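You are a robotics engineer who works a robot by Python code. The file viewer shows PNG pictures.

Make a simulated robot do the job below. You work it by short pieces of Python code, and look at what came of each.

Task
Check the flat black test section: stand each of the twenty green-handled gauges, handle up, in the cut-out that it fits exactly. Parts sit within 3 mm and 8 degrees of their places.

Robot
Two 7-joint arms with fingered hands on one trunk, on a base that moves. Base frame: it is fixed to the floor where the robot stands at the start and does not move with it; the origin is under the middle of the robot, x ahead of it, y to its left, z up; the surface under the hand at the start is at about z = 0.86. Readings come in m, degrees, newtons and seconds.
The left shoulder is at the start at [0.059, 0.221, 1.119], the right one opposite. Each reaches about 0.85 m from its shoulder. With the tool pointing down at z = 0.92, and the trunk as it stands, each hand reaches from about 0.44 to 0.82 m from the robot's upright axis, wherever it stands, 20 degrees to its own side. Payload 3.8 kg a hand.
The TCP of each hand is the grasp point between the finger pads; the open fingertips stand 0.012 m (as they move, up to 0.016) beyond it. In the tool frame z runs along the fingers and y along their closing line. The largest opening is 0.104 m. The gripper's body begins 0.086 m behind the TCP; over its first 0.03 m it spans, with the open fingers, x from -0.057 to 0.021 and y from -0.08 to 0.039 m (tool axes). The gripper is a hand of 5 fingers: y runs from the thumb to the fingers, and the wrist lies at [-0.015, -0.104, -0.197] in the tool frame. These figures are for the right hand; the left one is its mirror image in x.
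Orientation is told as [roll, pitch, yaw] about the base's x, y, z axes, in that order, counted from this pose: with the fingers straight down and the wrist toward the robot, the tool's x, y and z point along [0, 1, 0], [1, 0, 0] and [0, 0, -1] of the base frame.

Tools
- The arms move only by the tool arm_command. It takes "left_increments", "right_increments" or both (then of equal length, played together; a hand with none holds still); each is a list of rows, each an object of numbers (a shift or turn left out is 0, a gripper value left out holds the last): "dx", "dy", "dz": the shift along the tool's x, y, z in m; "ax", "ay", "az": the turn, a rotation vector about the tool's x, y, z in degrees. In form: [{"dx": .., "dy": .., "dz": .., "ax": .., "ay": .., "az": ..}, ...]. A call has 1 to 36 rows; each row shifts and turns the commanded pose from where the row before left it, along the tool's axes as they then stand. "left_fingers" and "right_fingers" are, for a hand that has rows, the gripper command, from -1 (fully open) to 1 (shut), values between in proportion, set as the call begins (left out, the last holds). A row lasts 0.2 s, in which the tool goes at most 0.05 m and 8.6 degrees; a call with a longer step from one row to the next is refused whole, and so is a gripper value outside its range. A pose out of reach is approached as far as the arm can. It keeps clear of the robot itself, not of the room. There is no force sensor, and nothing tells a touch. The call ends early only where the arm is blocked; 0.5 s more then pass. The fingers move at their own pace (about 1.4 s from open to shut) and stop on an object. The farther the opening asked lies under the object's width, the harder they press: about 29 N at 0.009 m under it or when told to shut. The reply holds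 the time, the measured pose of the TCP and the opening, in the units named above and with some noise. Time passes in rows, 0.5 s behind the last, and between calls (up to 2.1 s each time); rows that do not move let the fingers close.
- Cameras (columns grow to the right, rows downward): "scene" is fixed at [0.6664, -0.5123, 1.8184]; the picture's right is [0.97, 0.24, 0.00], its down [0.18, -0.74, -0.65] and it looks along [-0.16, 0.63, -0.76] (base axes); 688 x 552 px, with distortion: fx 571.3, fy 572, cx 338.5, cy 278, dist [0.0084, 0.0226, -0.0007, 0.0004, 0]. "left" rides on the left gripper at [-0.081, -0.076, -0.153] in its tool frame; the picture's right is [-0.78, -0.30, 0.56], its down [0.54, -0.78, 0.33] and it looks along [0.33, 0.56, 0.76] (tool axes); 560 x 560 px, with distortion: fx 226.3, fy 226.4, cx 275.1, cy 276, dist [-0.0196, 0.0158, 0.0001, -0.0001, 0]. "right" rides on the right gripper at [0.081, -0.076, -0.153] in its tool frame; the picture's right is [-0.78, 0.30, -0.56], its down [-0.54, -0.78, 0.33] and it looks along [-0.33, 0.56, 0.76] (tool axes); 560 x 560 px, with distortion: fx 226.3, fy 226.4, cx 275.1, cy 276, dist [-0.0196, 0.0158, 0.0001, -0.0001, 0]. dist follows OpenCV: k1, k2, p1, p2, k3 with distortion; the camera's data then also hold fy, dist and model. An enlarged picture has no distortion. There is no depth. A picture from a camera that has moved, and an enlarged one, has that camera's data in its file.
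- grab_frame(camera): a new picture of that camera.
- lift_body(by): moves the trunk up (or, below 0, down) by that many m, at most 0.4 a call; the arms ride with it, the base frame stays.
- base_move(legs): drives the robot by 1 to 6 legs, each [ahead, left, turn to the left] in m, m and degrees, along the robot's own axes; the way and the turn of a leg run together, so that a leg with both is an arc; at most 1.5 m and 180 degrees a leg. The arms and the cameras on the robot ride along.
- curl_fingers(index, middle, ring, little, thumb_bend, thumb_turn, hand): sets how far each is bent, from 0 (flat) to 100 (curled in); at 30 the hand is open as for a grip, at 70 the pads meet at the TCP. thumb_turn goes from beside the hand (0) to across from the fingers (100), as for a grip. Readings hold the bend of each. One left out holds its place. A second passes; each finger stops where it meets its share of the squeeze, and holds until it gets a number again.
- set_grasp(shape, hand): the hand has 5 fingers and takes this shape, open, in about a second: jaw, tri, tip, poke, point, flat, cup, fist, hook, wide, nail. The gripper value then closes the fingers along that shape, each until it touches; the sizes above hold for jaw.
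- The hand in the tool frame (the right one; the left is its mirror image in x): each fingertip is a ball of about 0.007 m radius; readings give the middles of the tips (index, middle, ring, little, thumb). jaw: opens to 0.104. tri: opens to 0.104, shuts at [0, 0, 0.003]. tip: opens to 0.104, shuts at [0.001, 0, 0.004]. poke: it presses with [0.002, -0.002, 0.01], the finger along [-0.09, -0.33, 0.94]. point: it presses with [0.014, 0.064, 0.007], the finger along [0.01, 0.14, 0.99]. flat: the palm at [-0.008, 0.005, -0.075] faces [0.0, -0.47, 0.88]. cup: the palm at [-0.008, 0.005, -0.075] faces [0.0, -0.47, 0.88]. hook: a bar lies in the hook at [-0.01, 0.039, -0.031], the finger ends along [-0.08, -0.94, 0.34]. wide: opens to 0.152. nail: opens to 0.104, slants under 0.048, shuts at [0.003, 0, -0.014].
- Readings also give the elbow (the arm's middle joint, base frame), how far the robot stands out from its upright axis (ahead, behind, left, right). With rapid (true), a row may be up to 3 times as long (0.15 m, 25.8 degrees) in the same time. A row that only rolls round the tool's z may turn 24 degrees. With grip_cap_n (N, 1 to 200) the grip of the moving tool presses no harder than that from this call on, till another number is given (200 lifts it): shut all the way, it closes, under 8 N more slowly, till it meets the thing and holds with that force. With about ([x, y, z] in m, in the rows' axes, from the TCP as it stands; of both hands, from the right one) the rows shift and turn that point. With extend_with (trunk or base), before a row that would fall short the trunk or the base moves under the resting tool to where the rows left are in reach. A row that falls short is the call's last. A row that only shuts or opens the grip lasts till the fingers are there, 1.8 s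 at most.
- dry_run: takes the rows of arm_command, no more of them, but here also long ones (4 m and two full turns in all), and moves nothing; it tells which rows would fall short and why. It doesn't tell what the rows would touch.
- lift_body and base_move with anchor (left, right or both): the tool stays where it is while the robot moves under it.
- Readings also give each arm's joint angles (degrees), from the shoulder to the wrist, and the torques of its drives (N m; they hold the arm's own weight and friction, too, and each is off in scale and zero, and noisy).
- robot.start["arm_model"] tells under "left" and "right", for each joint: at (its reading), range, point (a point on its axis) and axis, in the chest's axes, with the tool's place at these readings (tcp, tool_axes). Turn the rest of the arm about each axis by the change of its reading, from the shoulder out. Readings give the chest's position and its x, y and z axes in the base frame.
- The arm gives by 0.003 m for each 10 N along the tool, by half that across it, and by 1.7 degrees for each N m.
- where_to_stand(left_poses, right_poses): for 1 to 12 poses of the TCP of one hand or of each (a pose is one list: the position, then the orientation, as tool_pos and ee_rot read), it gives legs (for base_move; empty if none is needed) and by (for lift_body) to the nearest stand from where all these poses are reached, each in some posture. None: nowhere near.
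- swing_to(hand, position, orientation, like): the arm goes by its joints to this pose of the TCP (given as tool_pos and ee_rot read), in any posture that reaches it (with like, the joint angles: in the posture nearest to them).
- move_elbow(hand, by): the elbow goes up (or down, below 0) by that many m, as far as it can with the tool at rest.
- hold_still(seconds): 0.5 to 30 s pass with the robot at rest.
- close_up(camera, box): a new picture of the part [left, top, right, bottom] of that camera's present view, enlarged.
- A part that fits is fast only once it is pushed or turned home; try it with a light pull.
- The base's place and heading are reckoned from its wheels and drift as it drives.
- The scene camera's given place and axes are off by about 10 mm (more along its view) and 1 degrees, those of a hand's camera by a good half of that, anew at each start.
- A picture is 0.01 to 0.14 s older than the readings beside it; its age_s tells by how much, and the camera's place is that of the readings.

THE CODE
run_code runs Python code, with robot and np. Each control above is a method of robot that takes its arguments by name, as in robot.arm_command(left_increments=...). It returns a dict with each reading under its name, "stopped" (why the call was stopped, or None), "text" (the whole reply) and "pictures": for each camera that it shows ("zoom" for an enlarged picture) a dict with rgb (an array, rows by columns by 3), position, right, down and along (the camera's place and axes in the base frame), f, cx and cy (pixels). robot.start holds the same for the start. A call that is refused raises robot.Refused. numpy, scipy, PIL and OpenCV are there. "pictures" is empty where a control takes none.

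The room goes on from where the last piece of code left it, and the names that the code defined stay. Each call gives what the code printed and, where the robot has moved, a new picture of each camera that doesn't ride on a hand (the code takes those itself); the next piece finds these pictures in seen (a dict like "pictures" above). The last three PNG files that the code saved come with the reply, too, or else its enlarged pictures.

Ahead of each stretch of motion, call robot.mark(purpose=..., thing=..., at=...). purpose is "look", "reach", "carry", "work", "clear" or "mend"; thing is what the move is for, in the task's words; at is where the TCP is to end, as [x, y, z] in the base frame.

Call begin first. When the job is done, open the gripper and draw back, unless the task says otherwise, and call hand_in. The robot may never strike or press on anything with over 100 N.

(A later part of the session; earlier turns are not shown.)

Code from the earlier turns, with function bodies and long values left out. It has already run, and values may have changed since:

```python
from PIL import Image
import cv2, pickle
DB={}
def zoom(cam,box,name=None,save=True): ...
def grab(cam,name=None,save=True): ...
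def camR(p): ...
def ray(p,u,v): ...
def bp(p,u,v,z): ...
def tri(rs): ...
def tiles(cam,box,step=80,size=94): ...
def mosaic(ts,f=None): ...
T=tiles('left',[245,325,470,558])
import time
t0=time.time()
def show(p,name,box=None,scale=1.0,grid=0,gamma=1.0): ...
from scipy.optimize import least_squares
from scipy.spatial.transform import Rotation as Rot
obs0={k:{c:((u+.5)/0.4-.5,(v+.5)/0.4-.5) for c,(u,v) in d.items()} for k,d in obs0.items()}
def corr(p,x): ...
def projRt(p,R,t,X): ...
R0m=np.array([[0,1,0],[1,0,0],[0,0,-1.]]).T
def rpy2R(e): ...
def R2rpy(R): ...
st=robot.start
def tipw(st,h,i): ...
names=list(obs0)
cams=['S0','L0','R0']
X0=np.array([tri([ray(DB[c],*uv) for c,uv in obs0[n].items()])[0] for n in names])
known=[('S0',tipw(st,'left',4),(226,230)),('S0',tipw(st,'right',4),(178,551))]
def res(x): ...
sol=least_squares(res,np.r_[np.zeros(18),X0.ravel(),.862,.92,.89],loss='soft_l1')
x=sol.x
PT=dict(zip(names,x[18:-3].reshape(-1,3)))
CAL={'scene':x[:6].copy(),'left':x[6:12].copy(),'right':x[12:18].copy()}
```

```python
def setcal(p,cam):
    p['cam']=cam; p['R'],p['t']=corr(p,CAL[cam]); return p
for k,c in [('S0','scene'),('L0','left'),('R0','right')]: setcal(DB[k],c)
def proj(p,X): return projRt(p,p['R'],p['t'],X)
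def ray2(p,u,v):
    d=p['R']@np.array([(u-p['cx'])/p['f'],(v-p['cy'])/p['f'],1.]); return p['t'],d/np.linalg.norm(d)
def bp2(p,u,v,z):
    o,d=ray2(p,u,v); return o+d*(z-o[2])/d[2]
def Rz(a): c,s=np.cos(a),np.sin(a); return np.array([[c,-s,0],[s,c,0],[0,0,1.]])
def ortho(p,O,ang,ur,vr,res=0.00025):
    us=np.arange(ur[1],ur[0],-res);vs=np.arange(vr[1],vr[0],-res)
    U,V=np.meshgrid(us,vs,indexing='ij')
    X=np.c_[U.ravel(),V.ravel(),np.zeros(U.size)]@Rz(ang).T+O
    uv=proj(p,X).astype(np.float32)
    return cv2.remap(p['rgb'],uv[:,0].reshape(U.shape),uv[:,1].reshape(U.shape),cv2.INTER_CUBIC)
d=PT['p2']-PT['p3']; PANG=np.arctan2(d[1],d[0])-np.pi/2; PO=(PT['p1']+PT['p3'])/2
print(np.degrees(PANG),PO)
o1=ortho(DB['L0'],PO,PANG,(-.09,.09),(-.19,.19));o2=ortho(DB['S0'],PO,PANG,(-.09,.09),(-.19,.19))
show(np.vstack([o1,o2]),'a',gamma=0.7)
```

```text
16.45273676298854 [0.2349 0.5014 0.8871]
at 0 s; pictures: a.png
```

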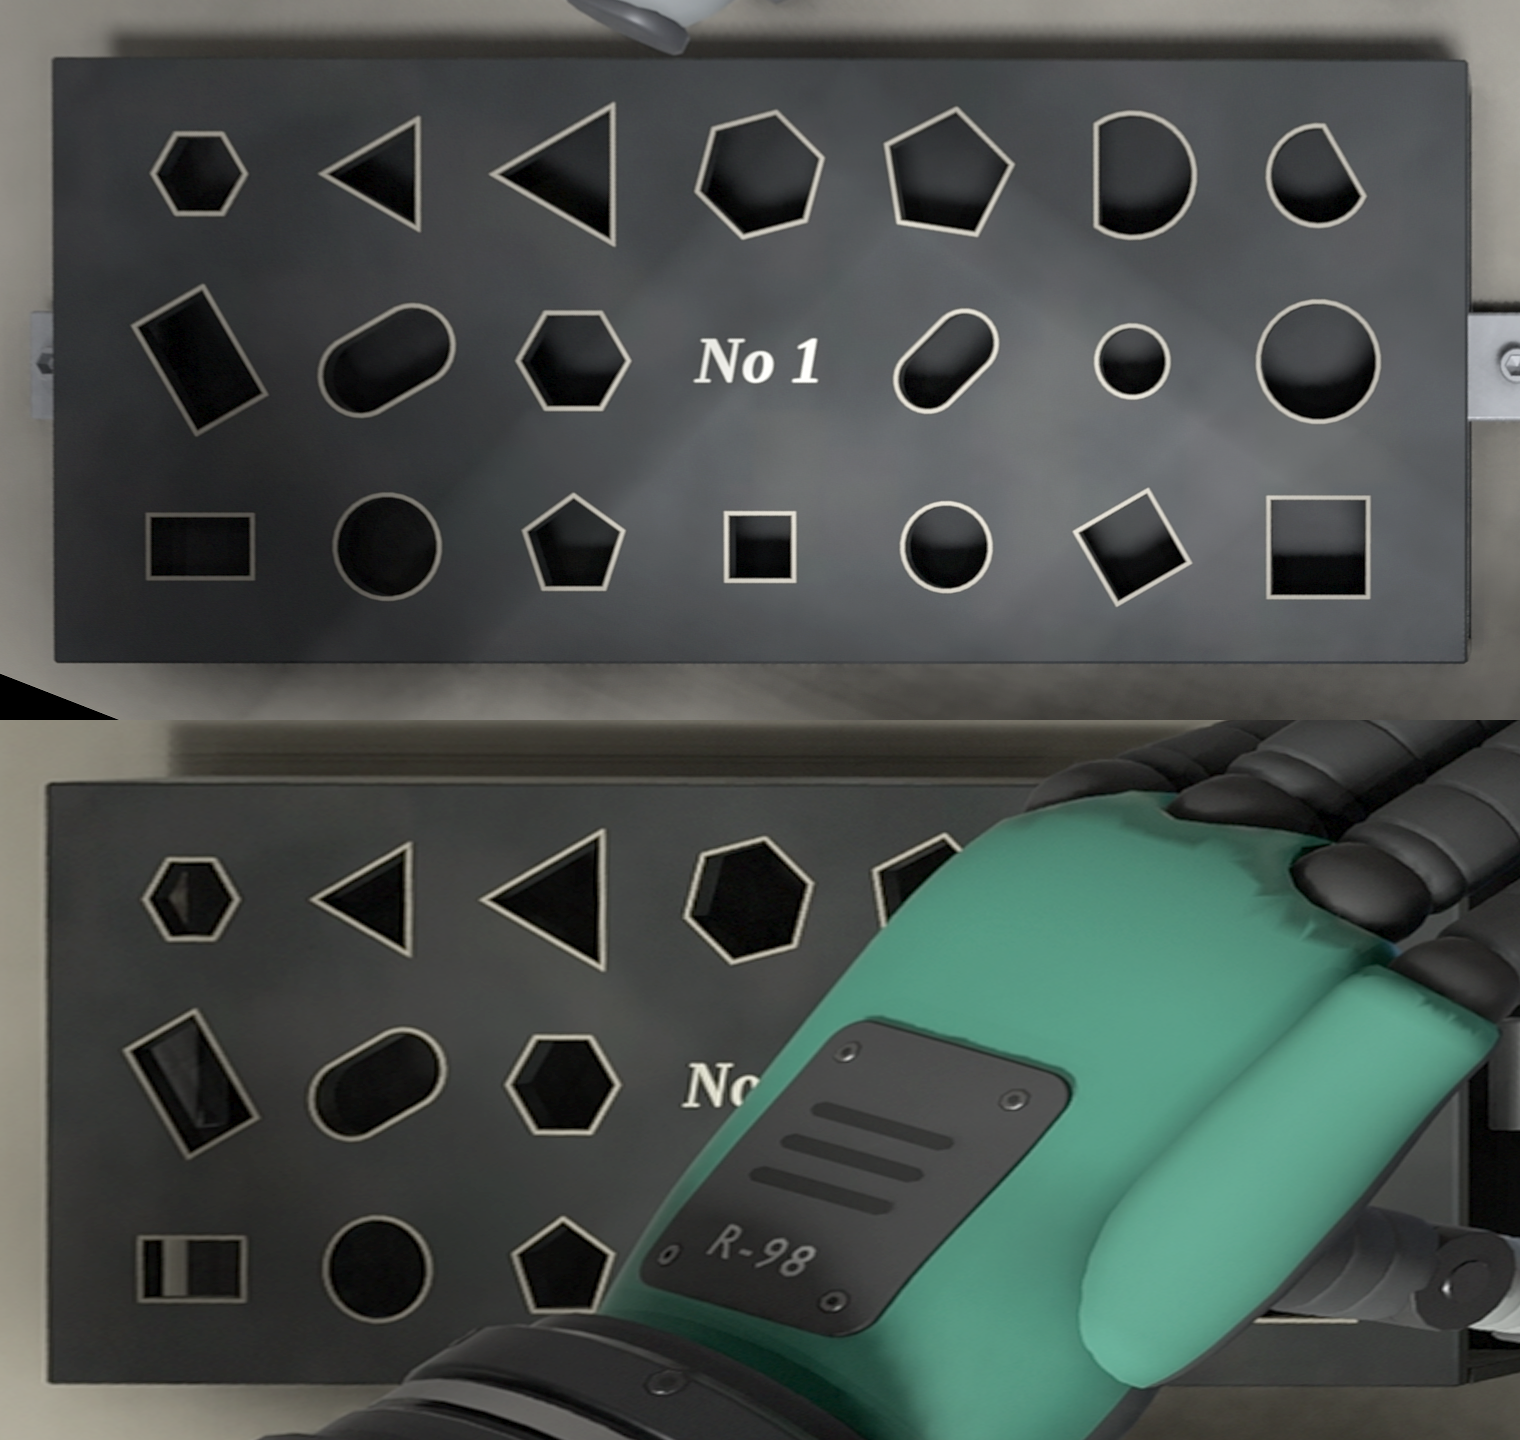

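```python
from scipy.ndimage import map_coordinates, gaussian_filter
def shape_pts(kind,dims,n=None,margin=0.12):
    """points + outward normals, in own frame. ngon: dims=(apothem,), a face normal along +x."""
    P=[];N=[]
    def seg(a,b,k):
        a=np.array(a);b=np.array(b);t=np.linspace(margin,1-margin,k)[:,None];d=(b-a)/np.linalg.norm(b-a)
        P.append(a+(b-a)*t);N.append(np.tile([d[1],-d[0]],(k,1)))
    def arc(c,r,a0,a1,k):
        a=a0+(a1-a0)*(np.arange(k)+.5)/k;nn=np.c_[np.cos(a),np.sin(a)];P.append(np.array(c)+r*nn);N.append(nn)
    n=n or 60
    if kind=='circ': arc((0,0),dims[0],0,2*np.pi,n)
    elif kind in('n3','n4','n5','n6','rect'):
        V=verts(kind,dims)
        for i in range(len(V)): seg(V[i],V[(i+1)%len(V)],n//len(V))
    elif kind=='stad':
        a,b=dims;c=a-b
        arc((c,0),b,-np.pi/2,np.pi/2,n//3);seg((c,b),(-c,b),n//6);arc((-c,0),b,np.pi/2,1.5*np.pi,n//3);seg((-c,-b),(c,-b),n//6)
    elif kind=='D':
        r,f=dims;al=np.arccos(np.clip(f/r,-1,1));h=r*np.sin(al)
        seg((f,-h),(f,h),n//3);arc((0,0),r,al+0.1,2*np.pi-al-0.1,2*n//3)
    return np.vstack(P),np.vstack(N)
def verts(kind,dims):
    if kind=='rect': a,b=dims; return np.array([(a,-b),(a,b),(-a,b),(-a,-b)])
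    k=int(kind[1]);R=dims[0]/np.cos(np.pi/k);a=-np.pi/k+2*np.pi*np.arange(k)/k
    return R*np.c_[np.cos(a),np.sin(a)]
def outline(kind,dims,n=48):
    if kind in('n3','n4','n5','n6','rect'): return verts(kind,dims)
    if kind=='circ': a=np.arange(n)*2*np.pi/n; return dims[0]*np.c_[np.cos(a),np.sin(a)]
    if kind=='stad':
        a,b=dims;t=np.linspace(-np.pi/2,np.pi/2,n//2);h=np.c_[a-b+b*np.cos(t),b*np.sin(t)];return np.vstack([h,-h])
    r,f=dims;al=np.arccos(f/r);t=np.linspace(al,2*np.pi-al,n);return r*np.c_[np.cos(t),np.sin(t)]
SYM={'circ':0,'n3':120,'n4':90,'n5':72,'n6':60,'rect':180,'stad':180,'D':360}
mm=1e-3
# name: row(u),col(v),kind,dims(mm, band centre),angle deg (face normal / long axis from +u toward +v)
H0={'A1':('n6',(10.3,),0),'A2':('n3',(8.1,),-90),'A3':('n3',(10.1,),-90),'A4':('n6',(14.2,),15),'A5':('n5',(13.6,),-45),'A6':('D',(15.7,9.2),90),'A7':('D',(12.6,7.3),-60),
'B1':('rect',(15.6,10),30),'B2':('stad',(18.2,10.3),-60),'B3':('n6',(12.2,),0),'B5':('stad',(14.7,8.3),-45),'B6':('circ',(9.1,),0),'B7':('circ',(15.2,),0),
'C1':('rect',(13.3,8.1),90),'C2':('circ',(13.1,),0),'C3':('n5',(10.7,),180),'C4':('n4',(8.6,),0),'C5':('circ',(11.1,),0),'C6':('n4',(10.6,),30),'C7':('n4',(12.6,),0)}
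HOLE={n:dict(kind=k,dims=np.array(d)*mm,ang=np.radians(a),c=np.array([{'A':1,'B':0,'C':-1}[n[0]]*0.0466,(4-int(n[1]))*0.0466])) for n,(k,d,a) in H0.items()}
def gray(p):
    if 'g' not in p: p['g']=gaussian_filter(p['rgb'].astype(np.float32).mean(2),0.7)
    return p['g']
def samp(g,uv): return map_coordinates(g,[uv[...,1],uv[...,0]],order=1,mode='nearest')
def R2(a): return Rz(a)[:2,:2]
def band(p,Rp,tp,P,N,rng=2.0*mm):
    """ridge offset along normals (plate frame pts)"""
    s=np.linspace(-rng,rng,61)
    Q=P[:,None,:]+N[:,None,:]*s[None,:,None]
    X=np.concatenate([Q,np.zeros(Q.shape[:2]+(1,))],2).reshape(-1,3)@Rp.T+tp
    uv=proj(p,X).reshape(len(P),len(s),2);I=samp(gray(p),uv)
    off=np.full(len(P),np.nan);wid=off.copy();h,w=gray(p).shape
    for i in range(len(P)):
        if uv[i].min()<2 or uv[i,:,0].max()>w-3 or uv[i,:,1].max()>h-3: continue
        y=I[i];k=np.argmax(y)
        if k<3 or k>len(s)-4: continue
        lo=y[:k].min();hi=y[k:].min()
        if y[k]-max(lo,hi)<0.3*y[k] or y[k]-max(lo,hi)<12: continue
        tl=(y[k]+lo)/2;th=(y[k]+hi)/2
        a=k
        while y[a]>tl:a-=1
        b=k
        while y[b]>th:b+=1
        sa=s[a]+(s[1]-s[0])*(tl-y[a])/(y[a+1]-y[a]);sb=s[b]-(s[1]-s[0])*(th-y[b])/(y[b-1]-y[b])
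        off[i]=(sa+sb)/2;wid[i]=sb-sa
    return off,wid
def hole_pts(h,n=60):
    P,N=shape_pts(h['kind'],h['dims'],n);R=R2(h['ang']);return P@R.T+h['c'],N@R.T
for n,h in HOLE.items():
    for it in range(4):
        P,N=hole_pts(h);off,wid=band(DB['L0'],Rz(PANG),PO,P,N);ok=np.isfinite(off);Q=P+N*off[:,None]
        def f(x):
            P2,N2=hole_pts(dict(kind=h['kind'],c=x[:2]*mm,ang=x[2] if h['kind']!='circ' else 0,dims=x[3:]*mm));return ((Q-P2)*N2).sum(1)[ok]/mm
        s=least_squares(f,np.r_[h['c']/mm,h['ang'],h['dims']/mm],loss='soft_l1',f_scale=0.1)
        h['c']=s.x[:2]*mm;h['ang']=s.x[2] if h['kind']!='circ' else 0;h['dims']=s.x[3:]*mm
    print(n,h['kind'],h['c']/mm,round(np.degrees(h['ang']),1),h['dims']/mm,ok.sum(),round(s.fun.std(),3),round(np.nanmedian(wid)/mm,2))
```

```text
A1 n6 [ 46.6894 140.3229] 0.0 [9.9723] 60 0.023 1.28
A2 n3 [46.6363 93.572 ] -90.0 [7.9293] 60 0.012 1.31
A3 n3 [46.5496 46.8656] -90.0 [9.9567] 60 0.009 1.28
A4 n6 [46.4574  0.2176] 14.9 [14.] 60 0.014 1.24
A5 n5 [ 46.388 -46.398] -45.1 [13.4885] 60 0.011 1.23
A6 D [ 46.2978 -92.9549] 90.1 [15.5243  9.0415] 60 0.017 1.24
A7 D [  46.2336 -139.4844] -60.2 [12.4821  7.3141] 60 0.014 1.2
B1 rect [  0.0752 140.1803] 30.1 [15.5658  9.9512] 60 0.015 1.23
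B2 stad [ 0.0041 93.4558] -60.2 [17.5547  9.9721] 60 0.012 1.22
B3 n6 [-0.0576 46.7836] 0.0 [11.9733] 60 0.015 1.21
B5 stad [ -0.1636 -46.4224] -45.0 [14.4792  7.9173] 60 0.01 1.2
B6 circ [ -0.2214 -92.9688] 0.0 [8.924] 60 0.015 1.17
B7 circ [  -0.271  -139.4676] 0.0 [14.9994] 60 0.022 1.14
C1 rect [-46.5153 140.0303] 90.0 [13.029   7.9226] 60 0.013 1.17
C2 circ [-46.5533  93.3283] 0.0 [13.0096] 60 0.025 1.15
C3 n5 [-46.5933  46.6847] 180.1 [10.4433] 60 0.011 1.18
C4 n4 [-46.627    0.0901] 0.0 [8.4137] 60 0.008 1.17
C5 circ [-46.6571 -46.4669] 0.0 [10.9507] 60 0.016 1.15
C6 n4 [-46.6885 -93.0041] 30.0 [10.4175] 60 0.013 1.11
C7 n4 [ -46.7194 -139.469 ] -0.0 [12.4359] 60 0.015 1.08
at 0 s; pictures: none, as the robot has not moved
```

```python
Stop={'a':(378,292),'b':(434,296),'c':(476,352),'d':(548,369),'e':(598,336),'f':(347,390),'g':(492,423),'h':(552,447),'i':(623,428),'j':(433,465),'k':(355,502),'l':(543,514),'m':(669,566),'n':(781,533),'o':(823,436),'p':(766,355),'q':(779,279),'s':(546,1113),'t':(625,1081)}
G={k:dict(p=bp2(DB['S0'],u/0.4+.75,v/0.4+.75,0.916)) for k,(u,v) in Stop.items()}
G['r']=dict(p=PT['hr'].copy())
def sheet(ims,labels,cols):
    h,w=ims[0].shape[:2];rows=(len(ims)+cols-1)//cols;S=np.zeros((rows*h,cols*w,3),np.uint8)
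    for i,(im,l) in enumerate(zip(ims,labels)):
        im=im.copy();cv2.putText(im,l,(4,20),0,0.7,(255,255,0),2);S[i//cols*h:i//cols*h+im.shape[0],i%cols*w:i%cols*w+im.shape[1]]=im
    return S
ks=sorted(G)
for nm,cam in [('a','S0'),('b','L0')]:
    ims=[ortho(DB[cam],np.r_[G[k]['p'][:2],0.889],0,(-.03,.03),(-.03,.03),0.0002) for k in ks]
    show(sheet(ims,ks,5),nm,gamma=0.7)
for k in ks: print(k,G[k]['p'])
```

```text
a [0.3249 0.704  0.916 ]
b [0.3862 0.7121 0.916 ]
c [0.4519 0.6277 0.916 ]
d [0.5301 0.6186 0.916 ]
e [0.5714 0.6863 0.916 ]
f [0.3379 0.5345 0.916 ]
g [0.4917 0.5211 0.916 ]
h [0.556  0.5008 0.916 ]
i [0.6191 0.546  0.916 ]
j [0.4493 0.4466 0.916 ]
k [0.3902 0.3784 0.916 ]
l [0.5648 0.4065 0.916 ]
m [0.6875 0.3687 0.916 ]
n [0.7822 0.4363 0.916 ]
o [0.8119 0.583  0.916 ]
p [0.7467 0.6979 0.916 ]
q [0.7493 0.8374 0.916 ]
r [0.8358 0.4689 0.9159]
s [ 0.6726 -0.155   0.916 ]
t [ 0.7204 -0.1199  0.916 ]
at 0 s; pictures: a.png, b.png
```

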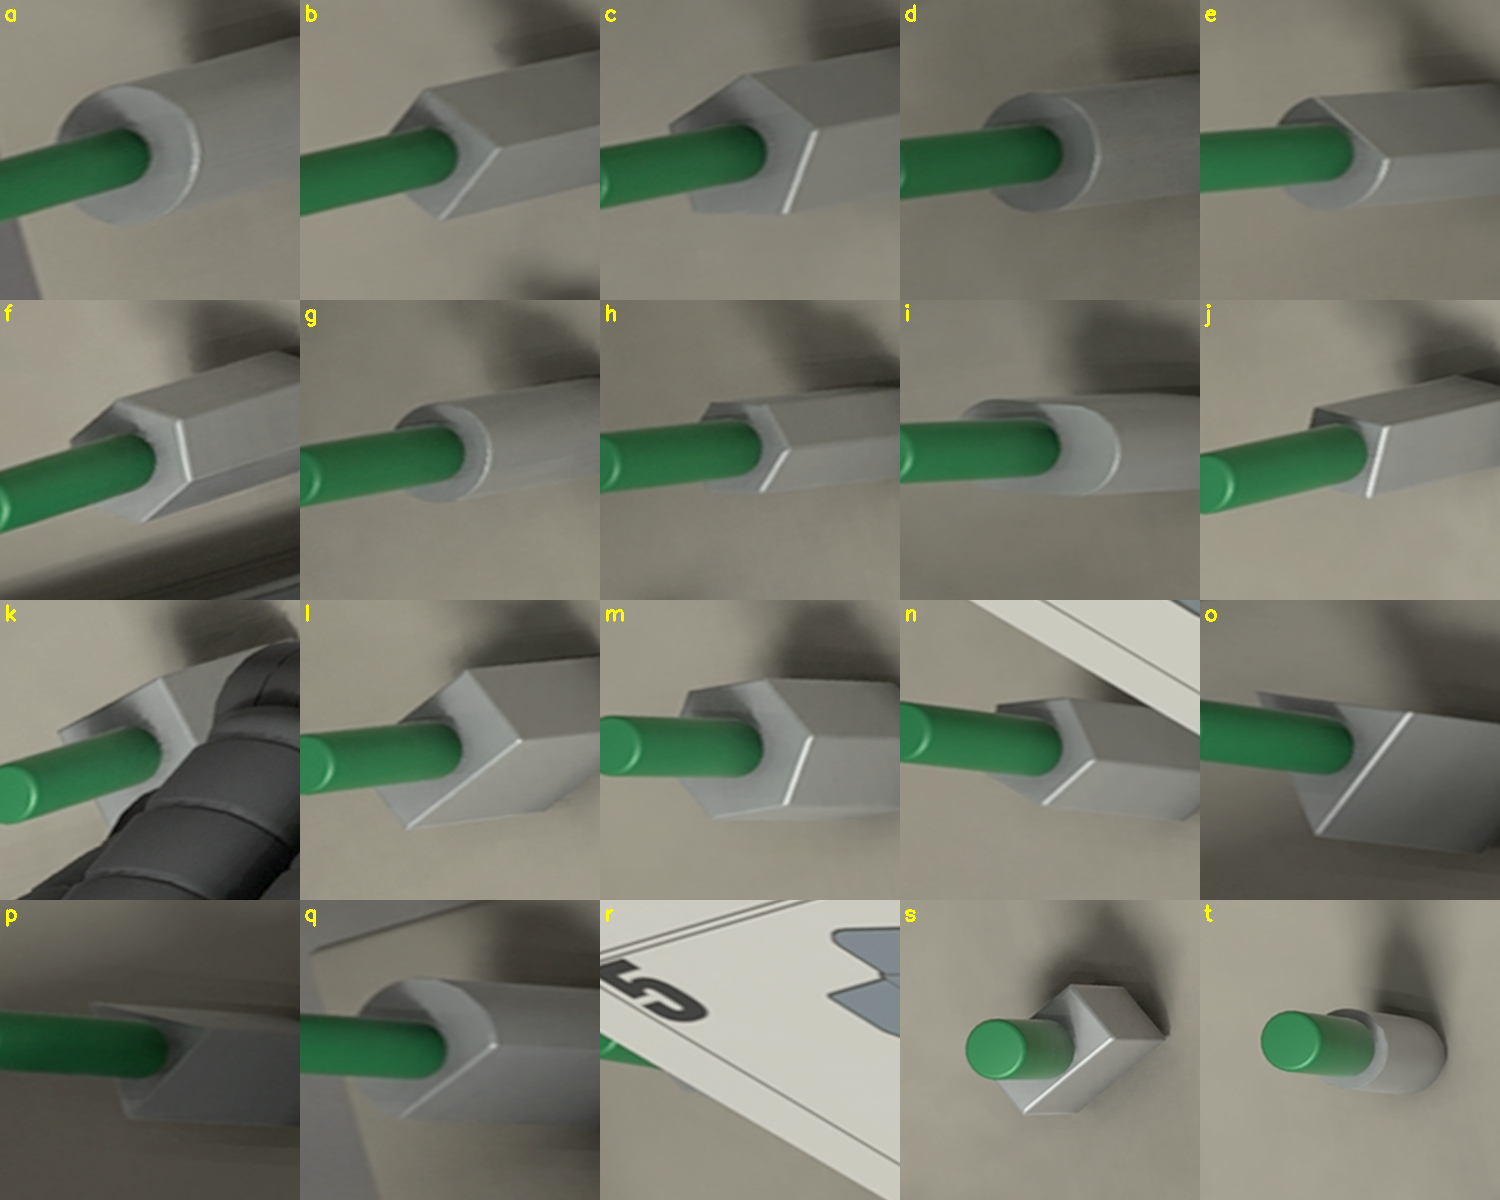

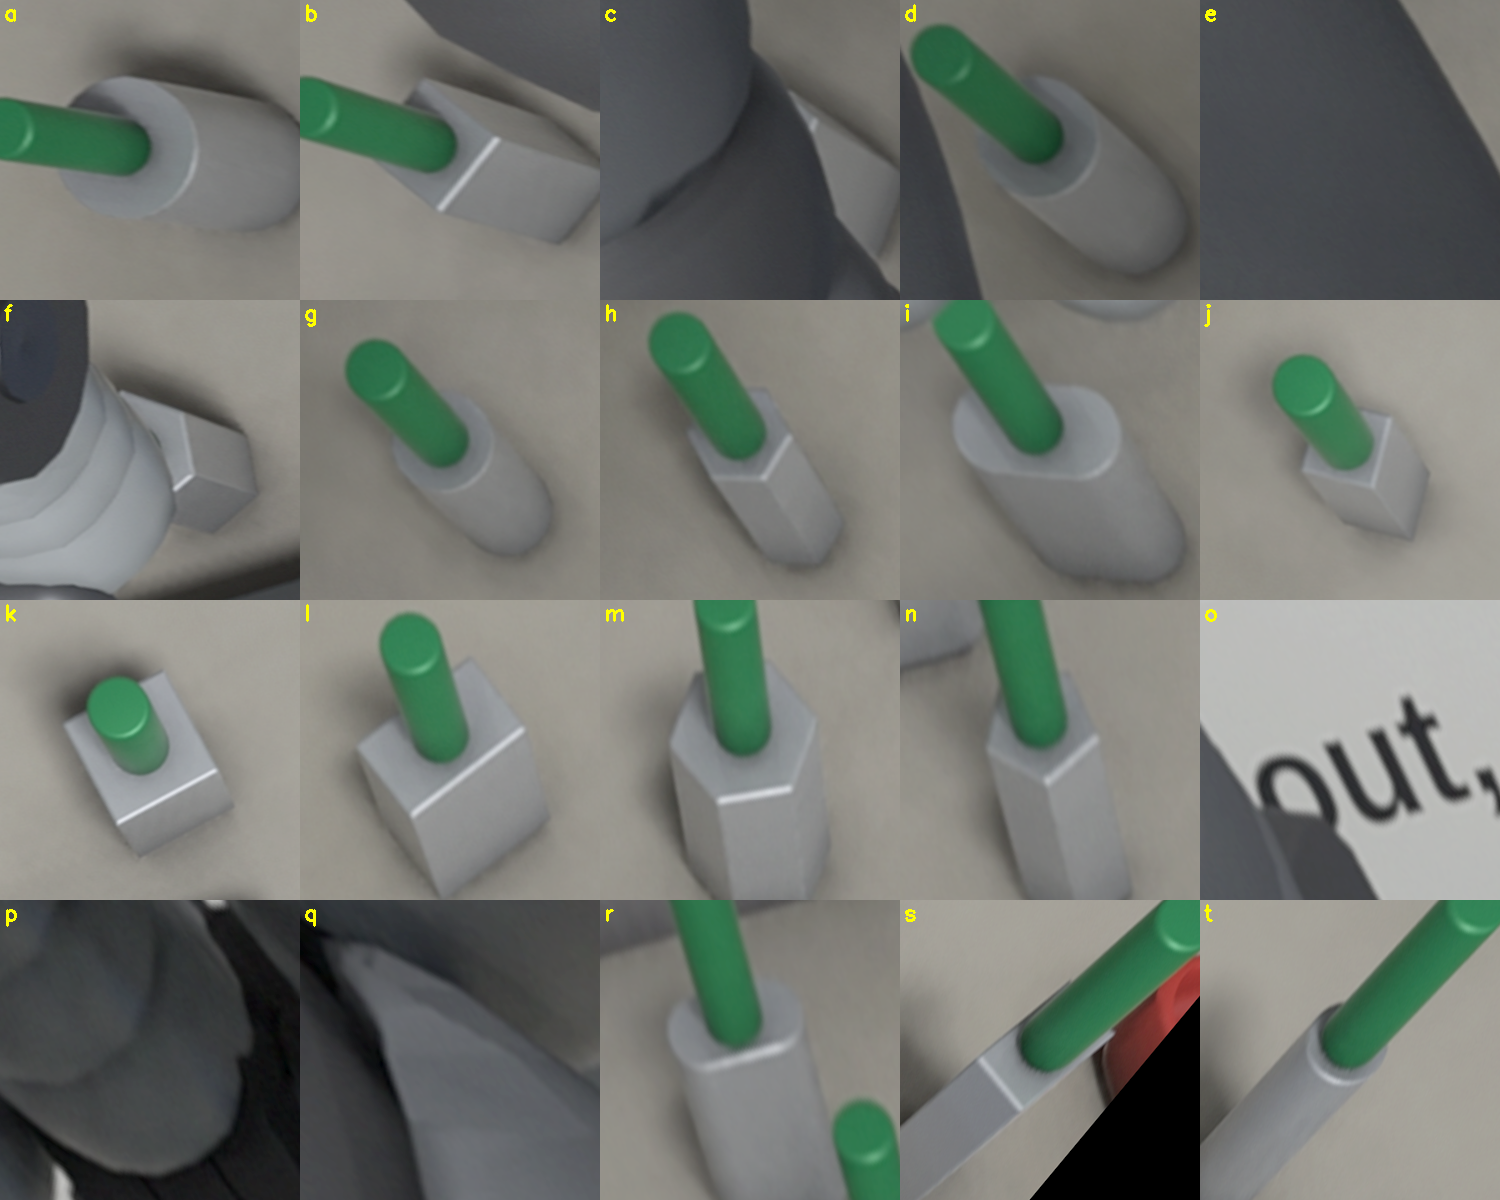

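```python
ASG={'a':('B7',0),'b':('C6',-129.6),'c':('A5',-110),'d':('C2',0),'e':('A7',-40.3),'f':('B3',-80.5),'g':('C5',0),'h':('A1',-125),'i':('B2',-93),'j':('C4',-102),'k':('C7',-152.5),'l':('B1',-52.5),'m':('A4',-109),'n':('C3',-138.6),'o':('A3',-128.4),'p':('A2',-131),'q':('A6',-141.6),'r':('B5',-76),'s':('C1',-49.6),'t':('B6',0)}
GD=dict(hb=0.029,ht=0.056,rh=0.0056)
for k,(hn,a) in ASG.items():
    G[k].update(hole=hn,kind=HOLE[hn]['kind'],dims=HOLE[hn]['dims']-1.3*mm,yaw=np.radians(a)); G[k]['p'][2]=0.860
def gauge_edges(kind,dims,c,gd=None,bottom=True):
    """c: camera position in gauge frame (origin at bottom centre). returns points, tangents, type; visibility mask"""
    gd=gd or GD;hb,ht,rh=gd['hb'],gd['ht'],gd['rh']
    P=[];T=[];ty=[];vis=[]
    def add(p,t,y,v): P.append(p);T.append(t);ty.extend([y]*len(p));vis.append(np.broadcast_to(v,len(p)))
    p2,n2=shape_pts(kind,dims,48,0.15);t3=np.c_[-n2[:,1],n2[:,0],np.zeros(len(p2))]
    facing=((c[:2]-p2)*n2).sum(1)/np.linalg.norm(c[:2]-p2,axis=1)
    add(np.c_[p2,np.full(len(p2),hb)],t3,0,np.abs(facing)>0.1)
    for i in np.where(facing>0)[0]: ty[i]=5
    add(np.c_[p2,np.zeros(len(p2))],t3,1,(facing>0.2)&bottom)
    zs=np.linspace(0.12,0.88,10)
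    def vert(q,z0,z1,y,v): add(np.c_[np.tile(q,(len(zs),1)),z0+(z1-z0)*zs],np.tile([0,0,1.],(len(zs),1)),y,v)
    def tang(cc,r):
        d=c[:2]-cc;L=np.linalg.norm(d);a=np.arctan2(d[1],d[0]);b=np.arccos(min(1,r/L));return [(cc+r*np.array([np.cos(a+s*b),np.sin(a+s*b)]),a+s*b) for s in(1,-1)]
    if kind in('n3','n4','n5','n6','rect'):
        V=verts(kind,dims);E=np.roll(V,-1,0)-V;Nn=np.c_[E[:,1],-E[:,0]];Nn/=np.linalg.norm(Nn,axis=1)[:,None]
        fc=((c[:2]-V)*Nn).sum(1)/np.linalg.norm(c[:2]-V,axis=1)
        for i in range(len(V)):
            a,b=fc[i-1],fc[i]; vert(V[i],0,hb,2 if a*b<0 else 6,(max(a,b)>0) and min(abs(a),abs(b))>0.12)
    elif kind=='circ':
        for q,a in tang(np.zeros(2),dims[0]): vert(q,0,hb,2,True)
    elif kind=='stad':
        for s in(1,-1):
            for q,a in tang(np.array([s*(dims[0]-dims[1]),0]),dims[1]): vert(q,0,hb,2,s*np.cos(a)>0)
    else:
        r,f=dims
        for q,a in tang(np.zeros(2),r): vert(q,0,hb,2,q[0]<f)
        for s in(1,-1):
            q=np.array([f,s*np.sqrt(r*r-f*f)]);d=(c[:2]-q)/np.linalg.norm(c[:2]-q);a=d[0];b=d@q/r
            vert(q,0,hb,2 if a*b<0 else 6,max(a,b)>0 and min(abs(a),abs(b))>0.12)
    nb=sum(len(p) for p in P)
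    for q,a in tang(np.zeros(2),rh): vert(q,hb,ht,3,True)
    a=np.arange(24)*2*np.pi/24;nn=np.c_[np.cos(a),np.sin(a)];tt=np.c_[-nn[:,1],nn[:,0],0*a];fc=nn@c[:2]/np.linalg.norm(c[:2])
    add(np.c_[rh*nn,np.full(24,hb)],tt,7,fc>0.25)
    add(np.c_[rh*nn,np.full(24,ht)],tt,4,fc<-0.25)
    P=np.vstack(P);T=np.vstack(T);vis=np.concatenate(vis).copy();ty=np.array(ty)
    # occlusion by the handle
    for z in np.linspace(hb,ht,12):
        Q=P[:nb]+(c-P[:nb])*((z-P[:nb,2])/(c[2]-P[:nb,2]))[:,None]
        vis[:nb]&=np.linalg.norm(Q[:,:2],axis=1)>rh+1.0*mm
    return P,T,ty,vis
def chans(p):
    if 'ch' not in p:
        im=p['rgb'].astype(np.float32); p['ch']=[gaussian_filter(im[...,i],0.8) for i in range(3)]
    return p['ch']
def edge_search(p,uv,nrm,ty,rng):
    s=np.arange(-rng-1,rng+1.01,0.5);Q=uv[:,None,:]+nrm[:,None,:]*s[None,:,None]
    I=np.stack([samp(c,Q) for c in chans(p)],-1);S=I.sum(-1)+30
    grn=(I[...,1]-(I[...,0]+I[...,2])/2)
    lum=np.log(S);chrom=(I[...,2]-I[...,0])/S
    D=lambda A:(A[:,4:]-A[:,:-4])
    isg=np.isin(ty,(3,4,7))
    E=np.where(isg[:,None],np.abs(D(grn))/100,np.sqrt(D(lum)**2+(6*D(chrom))**2))
    ss=s[2:-2];Ew=E*np.exp(-0.5*(ss/(rng*0.9))**2)
    k=np.clip(Ew.argmax(1),1,len(ss)-2);i=np.arange(len(k));a,b,c=E[i,k-1],E[i,k],E[i,k+1]
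    off=ss[k]+0.5*np.clip(0.5*(a-c)/np.minimum(a-2*b+c,-1e-9),-1,1)
    h,w=p['rgb'].shape[:2]
    ok=(b>np.where(isg,0.06,0.025))&(b>=a)&(b>=c)&(Q[...,0].min(1)>1)&(Q[...,1].min(1)>1)&(Q[...,0].max(1)<w-2)&(Q[...,1].max(1)<h-2)
    return off,ok,b
def gauge_meas(p,kind,dims,R,t,rng,gd=None,bottom=True,mask=None):
    c=R.T@(p['t']-t);P,T,ty,vis=gauge_edges(kind,dims,c,gd,bottom)
    uv=proj(p,P@R.T+t);tv=proj(p,(P+T*1e-4)@R.T+t)-uv;tv/=np.linalg.norm(tv,axis=1)[:,None];nr=np.c_[-tv[:,1],tv[:,0]]
    off,ok,b=edge_search(p,uv,nr,ty,rng);ok&=vis
    if mask is not None: ok&=mask(P,ty,uv)
    return dict(q=uv+nr*off[:,None],nr=nr,ok=ok,ty=ty,uv=uv,vis=vis,c=c)
TW=np.array([1,0.4,1,1,0.7,0.5,0.7,1.])
def gauge_res(p,m,kind,dims,R,t,gd=None):
    P=gauge_edges(kind,dims,m['c'],gd)[0];return (((proj(p,P@R.T+t)-m['q'])*m['nr']).sum(1)*TW[m['ty']])[m['ok']]
def draw_gauge(p,m,size=300):
    uv=m['uv'][m['vis']];c=(uv.min(0)+uv.max(0))/2;h=max(np.ptp(uv,axis=0))*0.62;s=size/(2*h)
    M=np.array([[s,0,size/2-s*c[0]],[0,s,size/2-s*c[1]]]);im=cv2.warpAffine(p['rgb'],M,(size,size),flags=cv2.INTER_CUBIC);im=(255*(im/255.)**0.7).astype(np.uint8)
    for u,o,v in zip(m['uv'],m['ok'],m['vis']):
        if v: cv2.circle(im,tuple(int(round(x*8)) for x in (u*s+M[:,2])),8,(255,0,0) if o else (0,0,255),-1,cv2.LINE_AA,3)
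    return im
VIS={'S0':'abcdefghijlmnopqst','L0':'abdghijklmnrst','R0':'lmnrs'}
ims=[];lab=[]
for k in ks:
    g=G[k];cams_=[c for c in VIS if k in VIS[c]];gd=dict(GD)
    sh={c:np.zeros(2) for c in cams_}
    for rng in(6,4,3,2,2):
        ms={c:gauge_meas(DB[c],g['kind'],g['dims'],Rz(g['yaw']),g['p']+np.r_[sh[c],0],rng,gd) for c in cams_}
        def f(x):
            gd2=dict(hb=x[2]*mm,ht=x[3]*mm,rh=x[4]*mm);r=[]
            for i,c in enumerate(cams_): r.append(gauge_res(DB[c],ms[c],g['kind'],HOLE[g['hole']]['dims']-x[1]*mm,Rz(x[0]),g['p']+np.r_[x[5+2*i:7+2*i]*mm,0],gd2))
            return np.r_[np.concatenate(r),(x[0]-g['yaw'])*1,(x[2]-29)*.3,(x[3]-56)*.3]
        s=least_squares(f,np.r_[g['yaw'],(HOLE[g['hole']]['dims']-g['dims'])[0]/mm,gd['hb']/mm,gd['ht']/mm,gd['rh']/mm,np.concatenate([sh[c] for c in cams_])/mm],loss='cauchy',f_scale=rng/5)
        x=s.x;g['yaw']=x[0] if g['kind']!='circ' else 0;g['dims']=HOLE[g['hole']]['dims']-x[1]*mm;gd=dict(hb=x[2]*mm,ht=x[3]*mm,rh=x[4]*mm)
        for i,c in enumerate(cams_): sh[c]=x[5+2*i:7+2*i]*mm
    g['p'][:2]+=np.mean(list(sh.values()),0)
    print(k,g['hole'],g['kind'],round(np.degrees(g['yaw']),1),x[1:5].round(2),x[5:].round(1),round(np.median(np.abs(s.fun)),2))
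    ims.append(draw_gauge(DB[cams_[0]],ms[cams_[0]]));lab.append(k+cams_[0])
show(sheet(ims,lab,5),'a');
```

```text
a B7 circ 0.0 [-5.02 28.82 55.59  5.68] [-0.8  3.8  0.3  4.1] 0.07
b C6 n4 -128.4 [ 0.79 30.49 56.39  5.61] [-0.5  1.3  0.5  2.3] 0.12
c A5 n5 -109.2 [ 0.84 28.42 54.41  5.74] [-0.3  2. ] 0.08
d C2 circ 0.0 [ 0.9  29.57 54.53  5.63] [-0.5  2.7  2.6  2.7] 0.08
e A7 D -38.8 [ 0.99 31.08 56.65  5.7 ] [-0.2  1.8] 0.13
f B3 n6 -80.1 [ 0.97 30.83 56.6   5.7 ] [-1.4  1.8] 0.11
g C5 circ 0.0 [ 1.06 29.42 54.68  5.62] [-0.6  2.3  1.9  1.8] 0.11
h A1 n6 -119.8 [ 0.8  29.38 55.54  5.68] [0.5 2.  2.7 1.8] 0.09
i B2 stad -95.5 [ 0.9  28.42 54.54  5.7 ] [0.6 3.3 4.1 2.6] 0.1
j C4 n4 -104.2 [ 0.96 29.38 54.46  5.64] [-0.5  2.   1.6  1. ] 0.12
k C7 n4 -151.9 [ 0.75 27.53 53.68  5.56] [1.1 2.2] 0.06
l B1 rect -52.3 [ 0.91 29.81 55.58  5.72] [0.2 1.8 1.9 1.6 0.5 0.3] 0.15
m A4 n6 -109.8 [ 0.81 28.54 54.31  5.7 ] [0.3 2.8 4.  1.5 1.4 0.7] 0.12
n C3 n5 -138.6 [ 0.91 29.18 54.87  5.63] [0.4 2.5 5.  2.  1.3 0. ] 0.11
o A3 n3 -130.2 [ 0.91 29.75 55.7   5.74] [0.5 3.2] 0.08
p A2 n3 -132.7 [ 0.85 29.14 54.47  5.68] [0.1 1.9] 0.07
q A6 D -140.5 [ 1.05 29.13 54.9   5.68] [-0.   5.6] 0.15
r B5 stad -74.2 [ 1.13 30.11 55.39  5.57] [5.  2.9 0.1 0.1] 0.15
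s C1 rect -50.8 [ 0.84 28.26 54.13  5.82] [ 0.1  1.2  1.2  0.4  0.9 -0.7] 0.1
t B6 circ 0.0 [ 0.97 29.53 54.59  5.72] [0.3 0.6 1.6 0.3] 0.13
at 0 s; pictures: a.png
```

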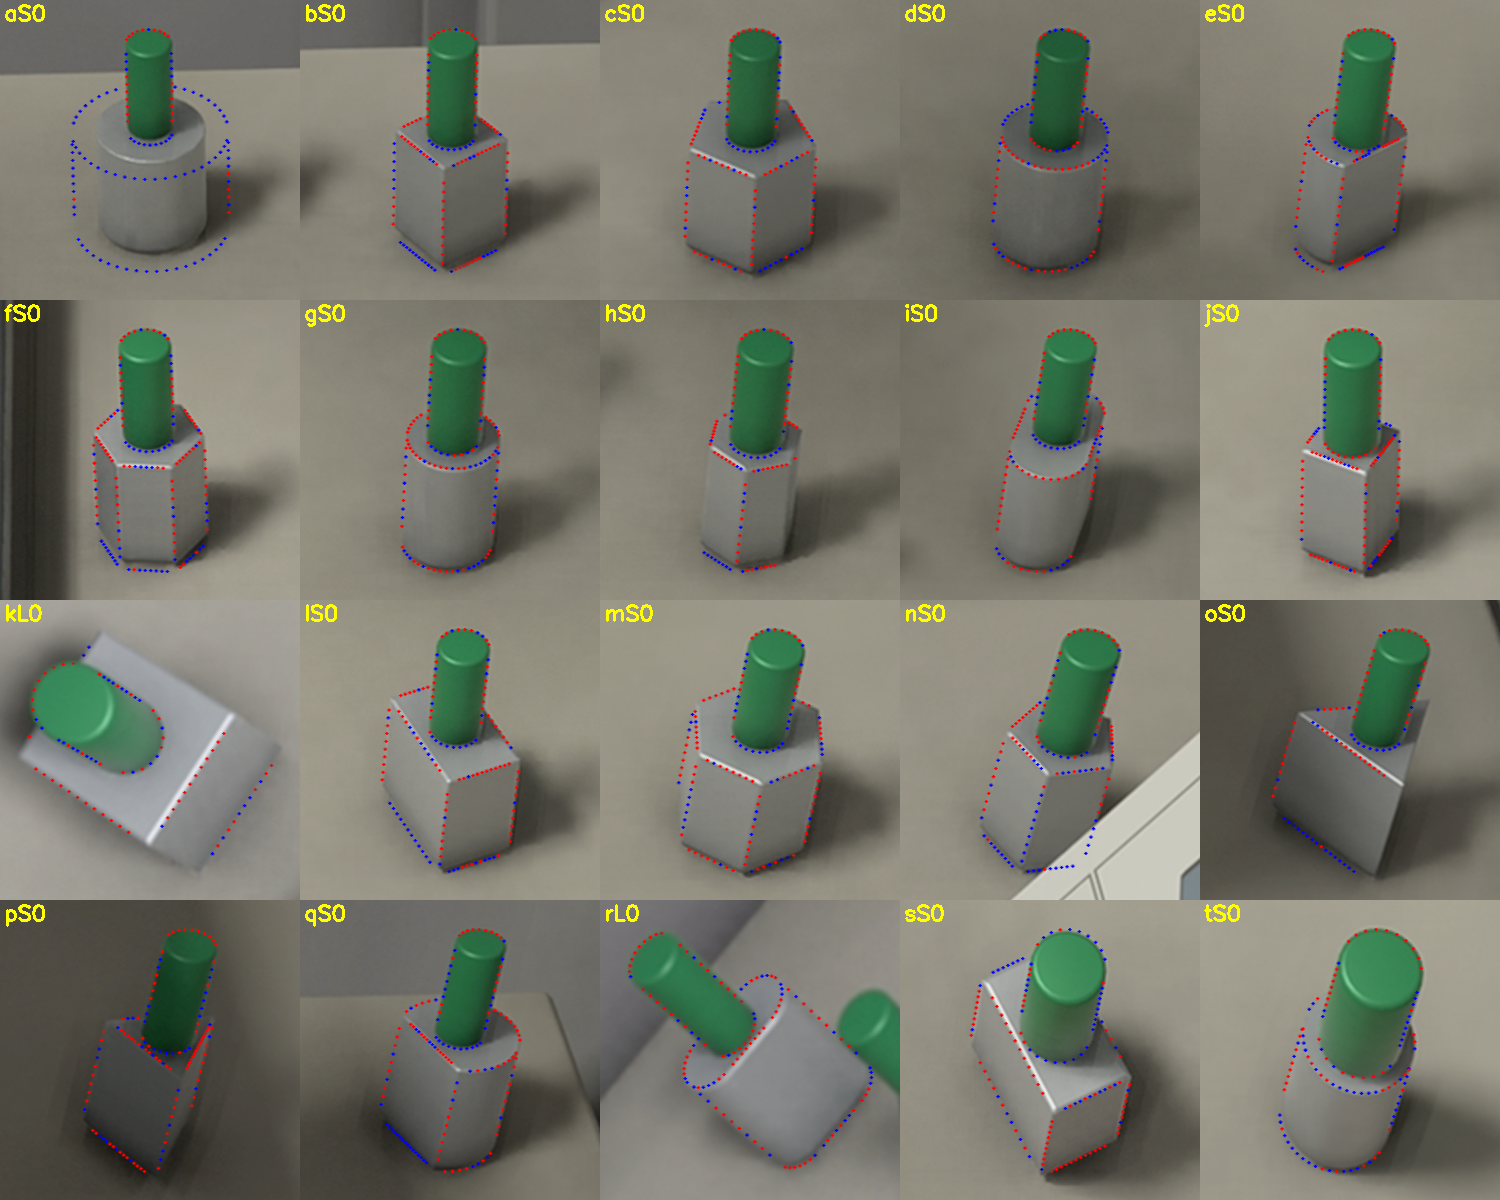

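```python
for k in ks: G[k]['dims']=HOLE[G[k]['hole']]['dims']-0.9*mm
RT=Rz(PANG)
def T_(X): return np.asarray(X)@RT
S0=DB['S0']
def sb(u,v,z): return bp2(S0,u/0.4,v/0.4,z)
for n,a in {'tab FL':(159,302,.86),'tab BL':(794,288,.86),'tab F':(36,1280,.86),'tab B':(1160,1300,.86),'s1 near f':(691,525,.86),'s1 near b':(729,524,.86),'s1 top far':(668,185,1.052),'s1 top near':(724,372,1.052),'s1 far bottom':(646,318,0.88),'wall':(821,352,.86)}.items(): print(n,sb(*a),T_(sb(*a)))
for n in ['s2bl','s2br','s2tl','s2tr','p1','p2','p3']: print(n,T_(PT[n]))
for k in ks: print(k,G[k]['hole'],T_(G[k]['p'])[:2])
print(T_(PO))
setcal(DB['s0'],'scene')
p=zoom('scene',[0,0,260,210],'a'); p=zoom('scene',[0,150,260,360],'b');p=zoom('scene',[0,330,280,552],'c')
```

```text
tab FL [0.0623 0.6994 0.86  ] [0.2578 0.6531 0.86  ]
tab BL [0.7724 0.909  0.86  ] [0.9982 0.653  0.86  ]
tab F [ 0.3685 -0.3258  0.86  ] [ 0.2612 -0.4168  0.86  ]
tab B [ 1.0827 -0.155   0.86  ] [ 0.9945 -0.4553  0.86  ]
s1 near f [0.7023 0.4856 0.86  ] [0.811  0.2668 0.86  ]
s1 near b [0.7384 0.4963 0.86  ] [0.8487 0.2668 0.86  ]
s1 top far [0.6147 0.7674 1.052 ] [0.8069 0.5619 1.052 ]
s1 top near [0.7008 0.4803 1.052 ] [0.8081 0.2622 1.052 ]
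s1 far bottom [0.6139 0.7808 0.88  ] [0.8099 0.575  0.88  ]
wall [0.8101 0.795  0.86  ] [1.0021 0.533  0.86  ]
s2bl [0.8023 0.115  0.8666]
s2br [ 0.8016 -0.3039  0.8647]
s2tl [0.9506 0.1143 1.1273]
s2tr [ 0.9512 -0.3053  1.126 ]
p1 [0.4426 0.5905 0.8872]
p2 [0.292  0.5896 0.8873]
p3 [0.292  0.2382 0.8871]
a B7 [0.5119 0.587 ]
b C6 [0.5726 0.5752]
c A5 [0.6114 0.476 ]
d C2 [0.6855 0.4455]
e A7 [0.7427 0.4981]
f B3 [0.4745 0.4191]
g C5 [0.6204 0.3623]
h A1 [0.6772 0.3242]
i B2 [0.7515 0.3504]
j C4 [0.5583 0.3024]
k C7 [0.4831 0.2542]
l B1 [0.658  0.2308]
m A4 [0.7661 0.16  ]
n C3 [0.8763 0.1977]
o A3 [0.9451 0.3321]
p A2 [0.9144 0.4596]
q A6 [0.9573 0.5962]
r B5 [0.9372 0.2137]
s C1 [ 0.6019 -0.339 ]
t B6 [ 0.658  -0.3188]
[0.3673 0.4144 0.8871]
at 0 s; pictures: a.png, b.png, c.png
```

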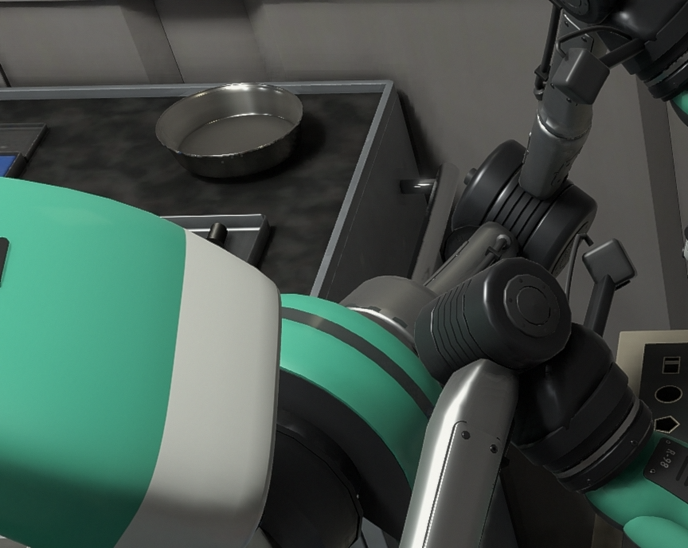

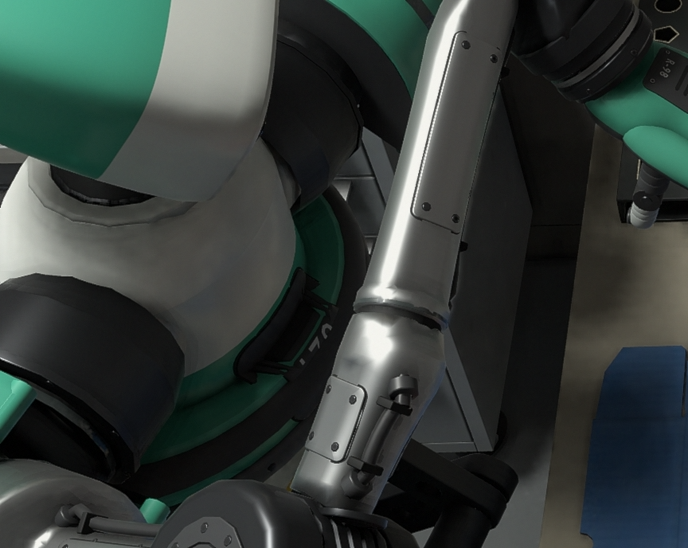

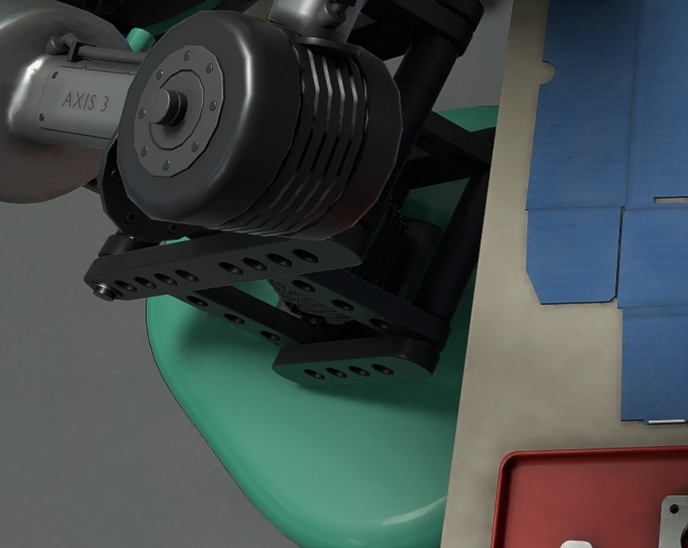

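```python
for k in 'abc': setcal(DB[k],'scene')
for z in (0,0.1): print('cab corner floor',T_(bp2(DB['b'],495,452,z)), T_(bp2(DB['b'],533,200,z)))
for z in (0.7,0.8,0.9,1.0): print('cab top far',z,T_(bp2(DB['a'],393,81,z)),T_(bp2(DB['a'],315,293,z)))
for z in (0.1,0.2,0.3): print('base edge',z,bp2(DB['c'],490,107,z),bp2(DB['c'],148,310,z),bp2(DB['c'],300,545,z))
L0=DB['L0']
for z in (0.2,.5,0.7,0.8,0.9): print('L',z,T_(bp2(L0,715/.4,1250/.4,z)),T_(bp2(L0,885/.4,985/.4,z)))
print(tri([ray2(DB['b'],495,452),ray2(L0,715/.4,1250/.4)]))
for k in 'qpors':
    for yaw in (0,30,60):
        r=robot.where_to_stand(left_poses=[list(G[k]['p'][:2])+[0.905,0,0,yaw]]); print(k,yaw,r['text'].replace('\n','; '))
```

```text
cab corner floor [-0.0415  0.6107 -0.    ] [-0.0459  1.1344  0.    ]
cab corner floor [-0.0119  0.5391  0.1   ] [-0.0161  1.0339  0.1   ]
cab top far 0.7 [-0.1712  1.5157  0.7   ] [-0.1747  0.9727  0.7   ]
cab top far 0.8 [-0.1113  1.3174  0.8   ] [-0.1145  0.8234  0.8   ]
cab top far 0.9 [-0.0513  1.1192  0.9   ] [-0.0542  0.674   0.9   ]
cab top far 1.0 [0.0086 0.9209 1.    ] [0.006  0.5247 1.    ]
base edge 0.1 [-0.0413  0.3314  0.1   ] [-0.3405 -0.0452  0.1   ] [-0.0237 -0.2469  0.1   ]
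base edge 0.2 [0.0001 0.2818 0.2   ] [-0.2815 -0.0728  0.2   ] [ 0.0167 -0.2627  0.2   ]
base edge 0.3 [0.0416 0.2322 0.3   ] [-0.2226 -0.1004  0.3   ] [ 0.0571 -0.2785  0.3   ]
L 0.2 [0.0152 0.5059 0.2   ] [0.1087 0.1047 0.2   ]
L 0.5 [0.1005 0.4301 0.5   ] [0.1692 0.135  0.5   ]
L 0.7 [0.1573 0.3795 0.7   ] [0.2095 0.1552 0.7   ]
L 0.8 [0.1857 0.3543 0.8   ] [0.2297 0.1653 0.8   ]
L 0.9 [0.2141 0.329  0.9   ] [0.2499 0.1754 0.9   ]
(array([-0.1564,  0.5031,  0.1173]), [0.0007122123506656615, 0.0007122123506657713])
q 0 legs: None; by: None
q 30 legs: None; by: None
q 60 legs: None; by: None
p 0 legs: [[0.075, 0.225, 0.0], [0.0, 0.0, -15.0]]; by: 0.0
p 30 legs: [[0.075, 0.225, 0.0], [0.0, 0.0, -15.0]]; by: 0.0
p 60 legs: [[0.075, 0.225, 0.0], [0.0, 0.0, -15.0]]; by: 0.0
o 0 legs: [[0.075, 0.225, 0.0], [0.0, 0.0, -15.0]]; by: 0.0
o 30 legs: [[0.075, 0.15, 0.0], [0.0, 0.0, -30.0]]; by: 0.0
o 60 legs: [[0.075, 0.15, 0.0], [0.0, 0.0, -30.0]]; by: 0.0
r 0 legs: [[0.075, 0.15, 0.0], [0.0, 0.0, -30.0]]; by: 0.0
r 30 legs: [[0.075, 0.15, 0.0], [0.0, 0.0, -30.0]]; by: 0.0
r 60 legs: [[0.075, 0.15, 0.0], [0.0, 0.0, -30.0]]; by: 0.0
s 0 legs: [[0.075, -0.075, 0.0]]; by: -0.1
s 30 legs: [[0.15, -0.075, 0.0]]; by: 0.0
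s 60 legs: [[0.15, -0.225, 0.0]]; by: 0.0
at 0 s; pictures: scene
```

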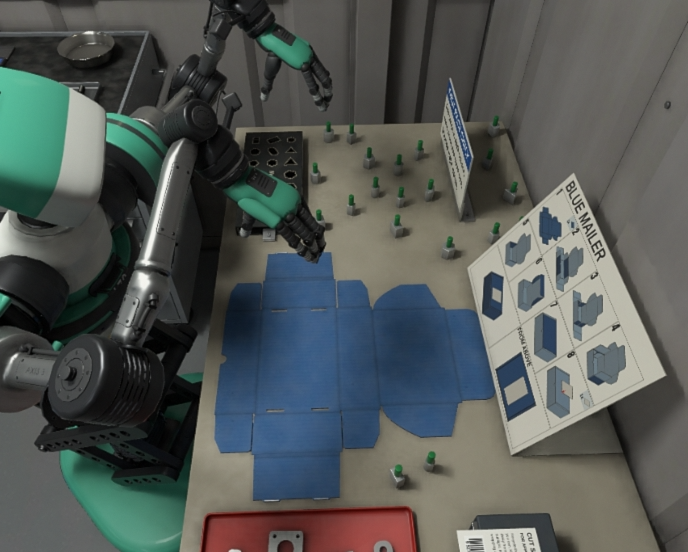

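```python
p=zoom('right',[0,400,220,560],'a');setcal(p,'right')
p=zoom('scene',[20,290,250,520],'b');setcal(p,'scene')
p=zoom('left',[400,360,560,560],'c');setcal(p,'left')
```

```text
at 0 s; pictures: a.png, b.png, c.png
```

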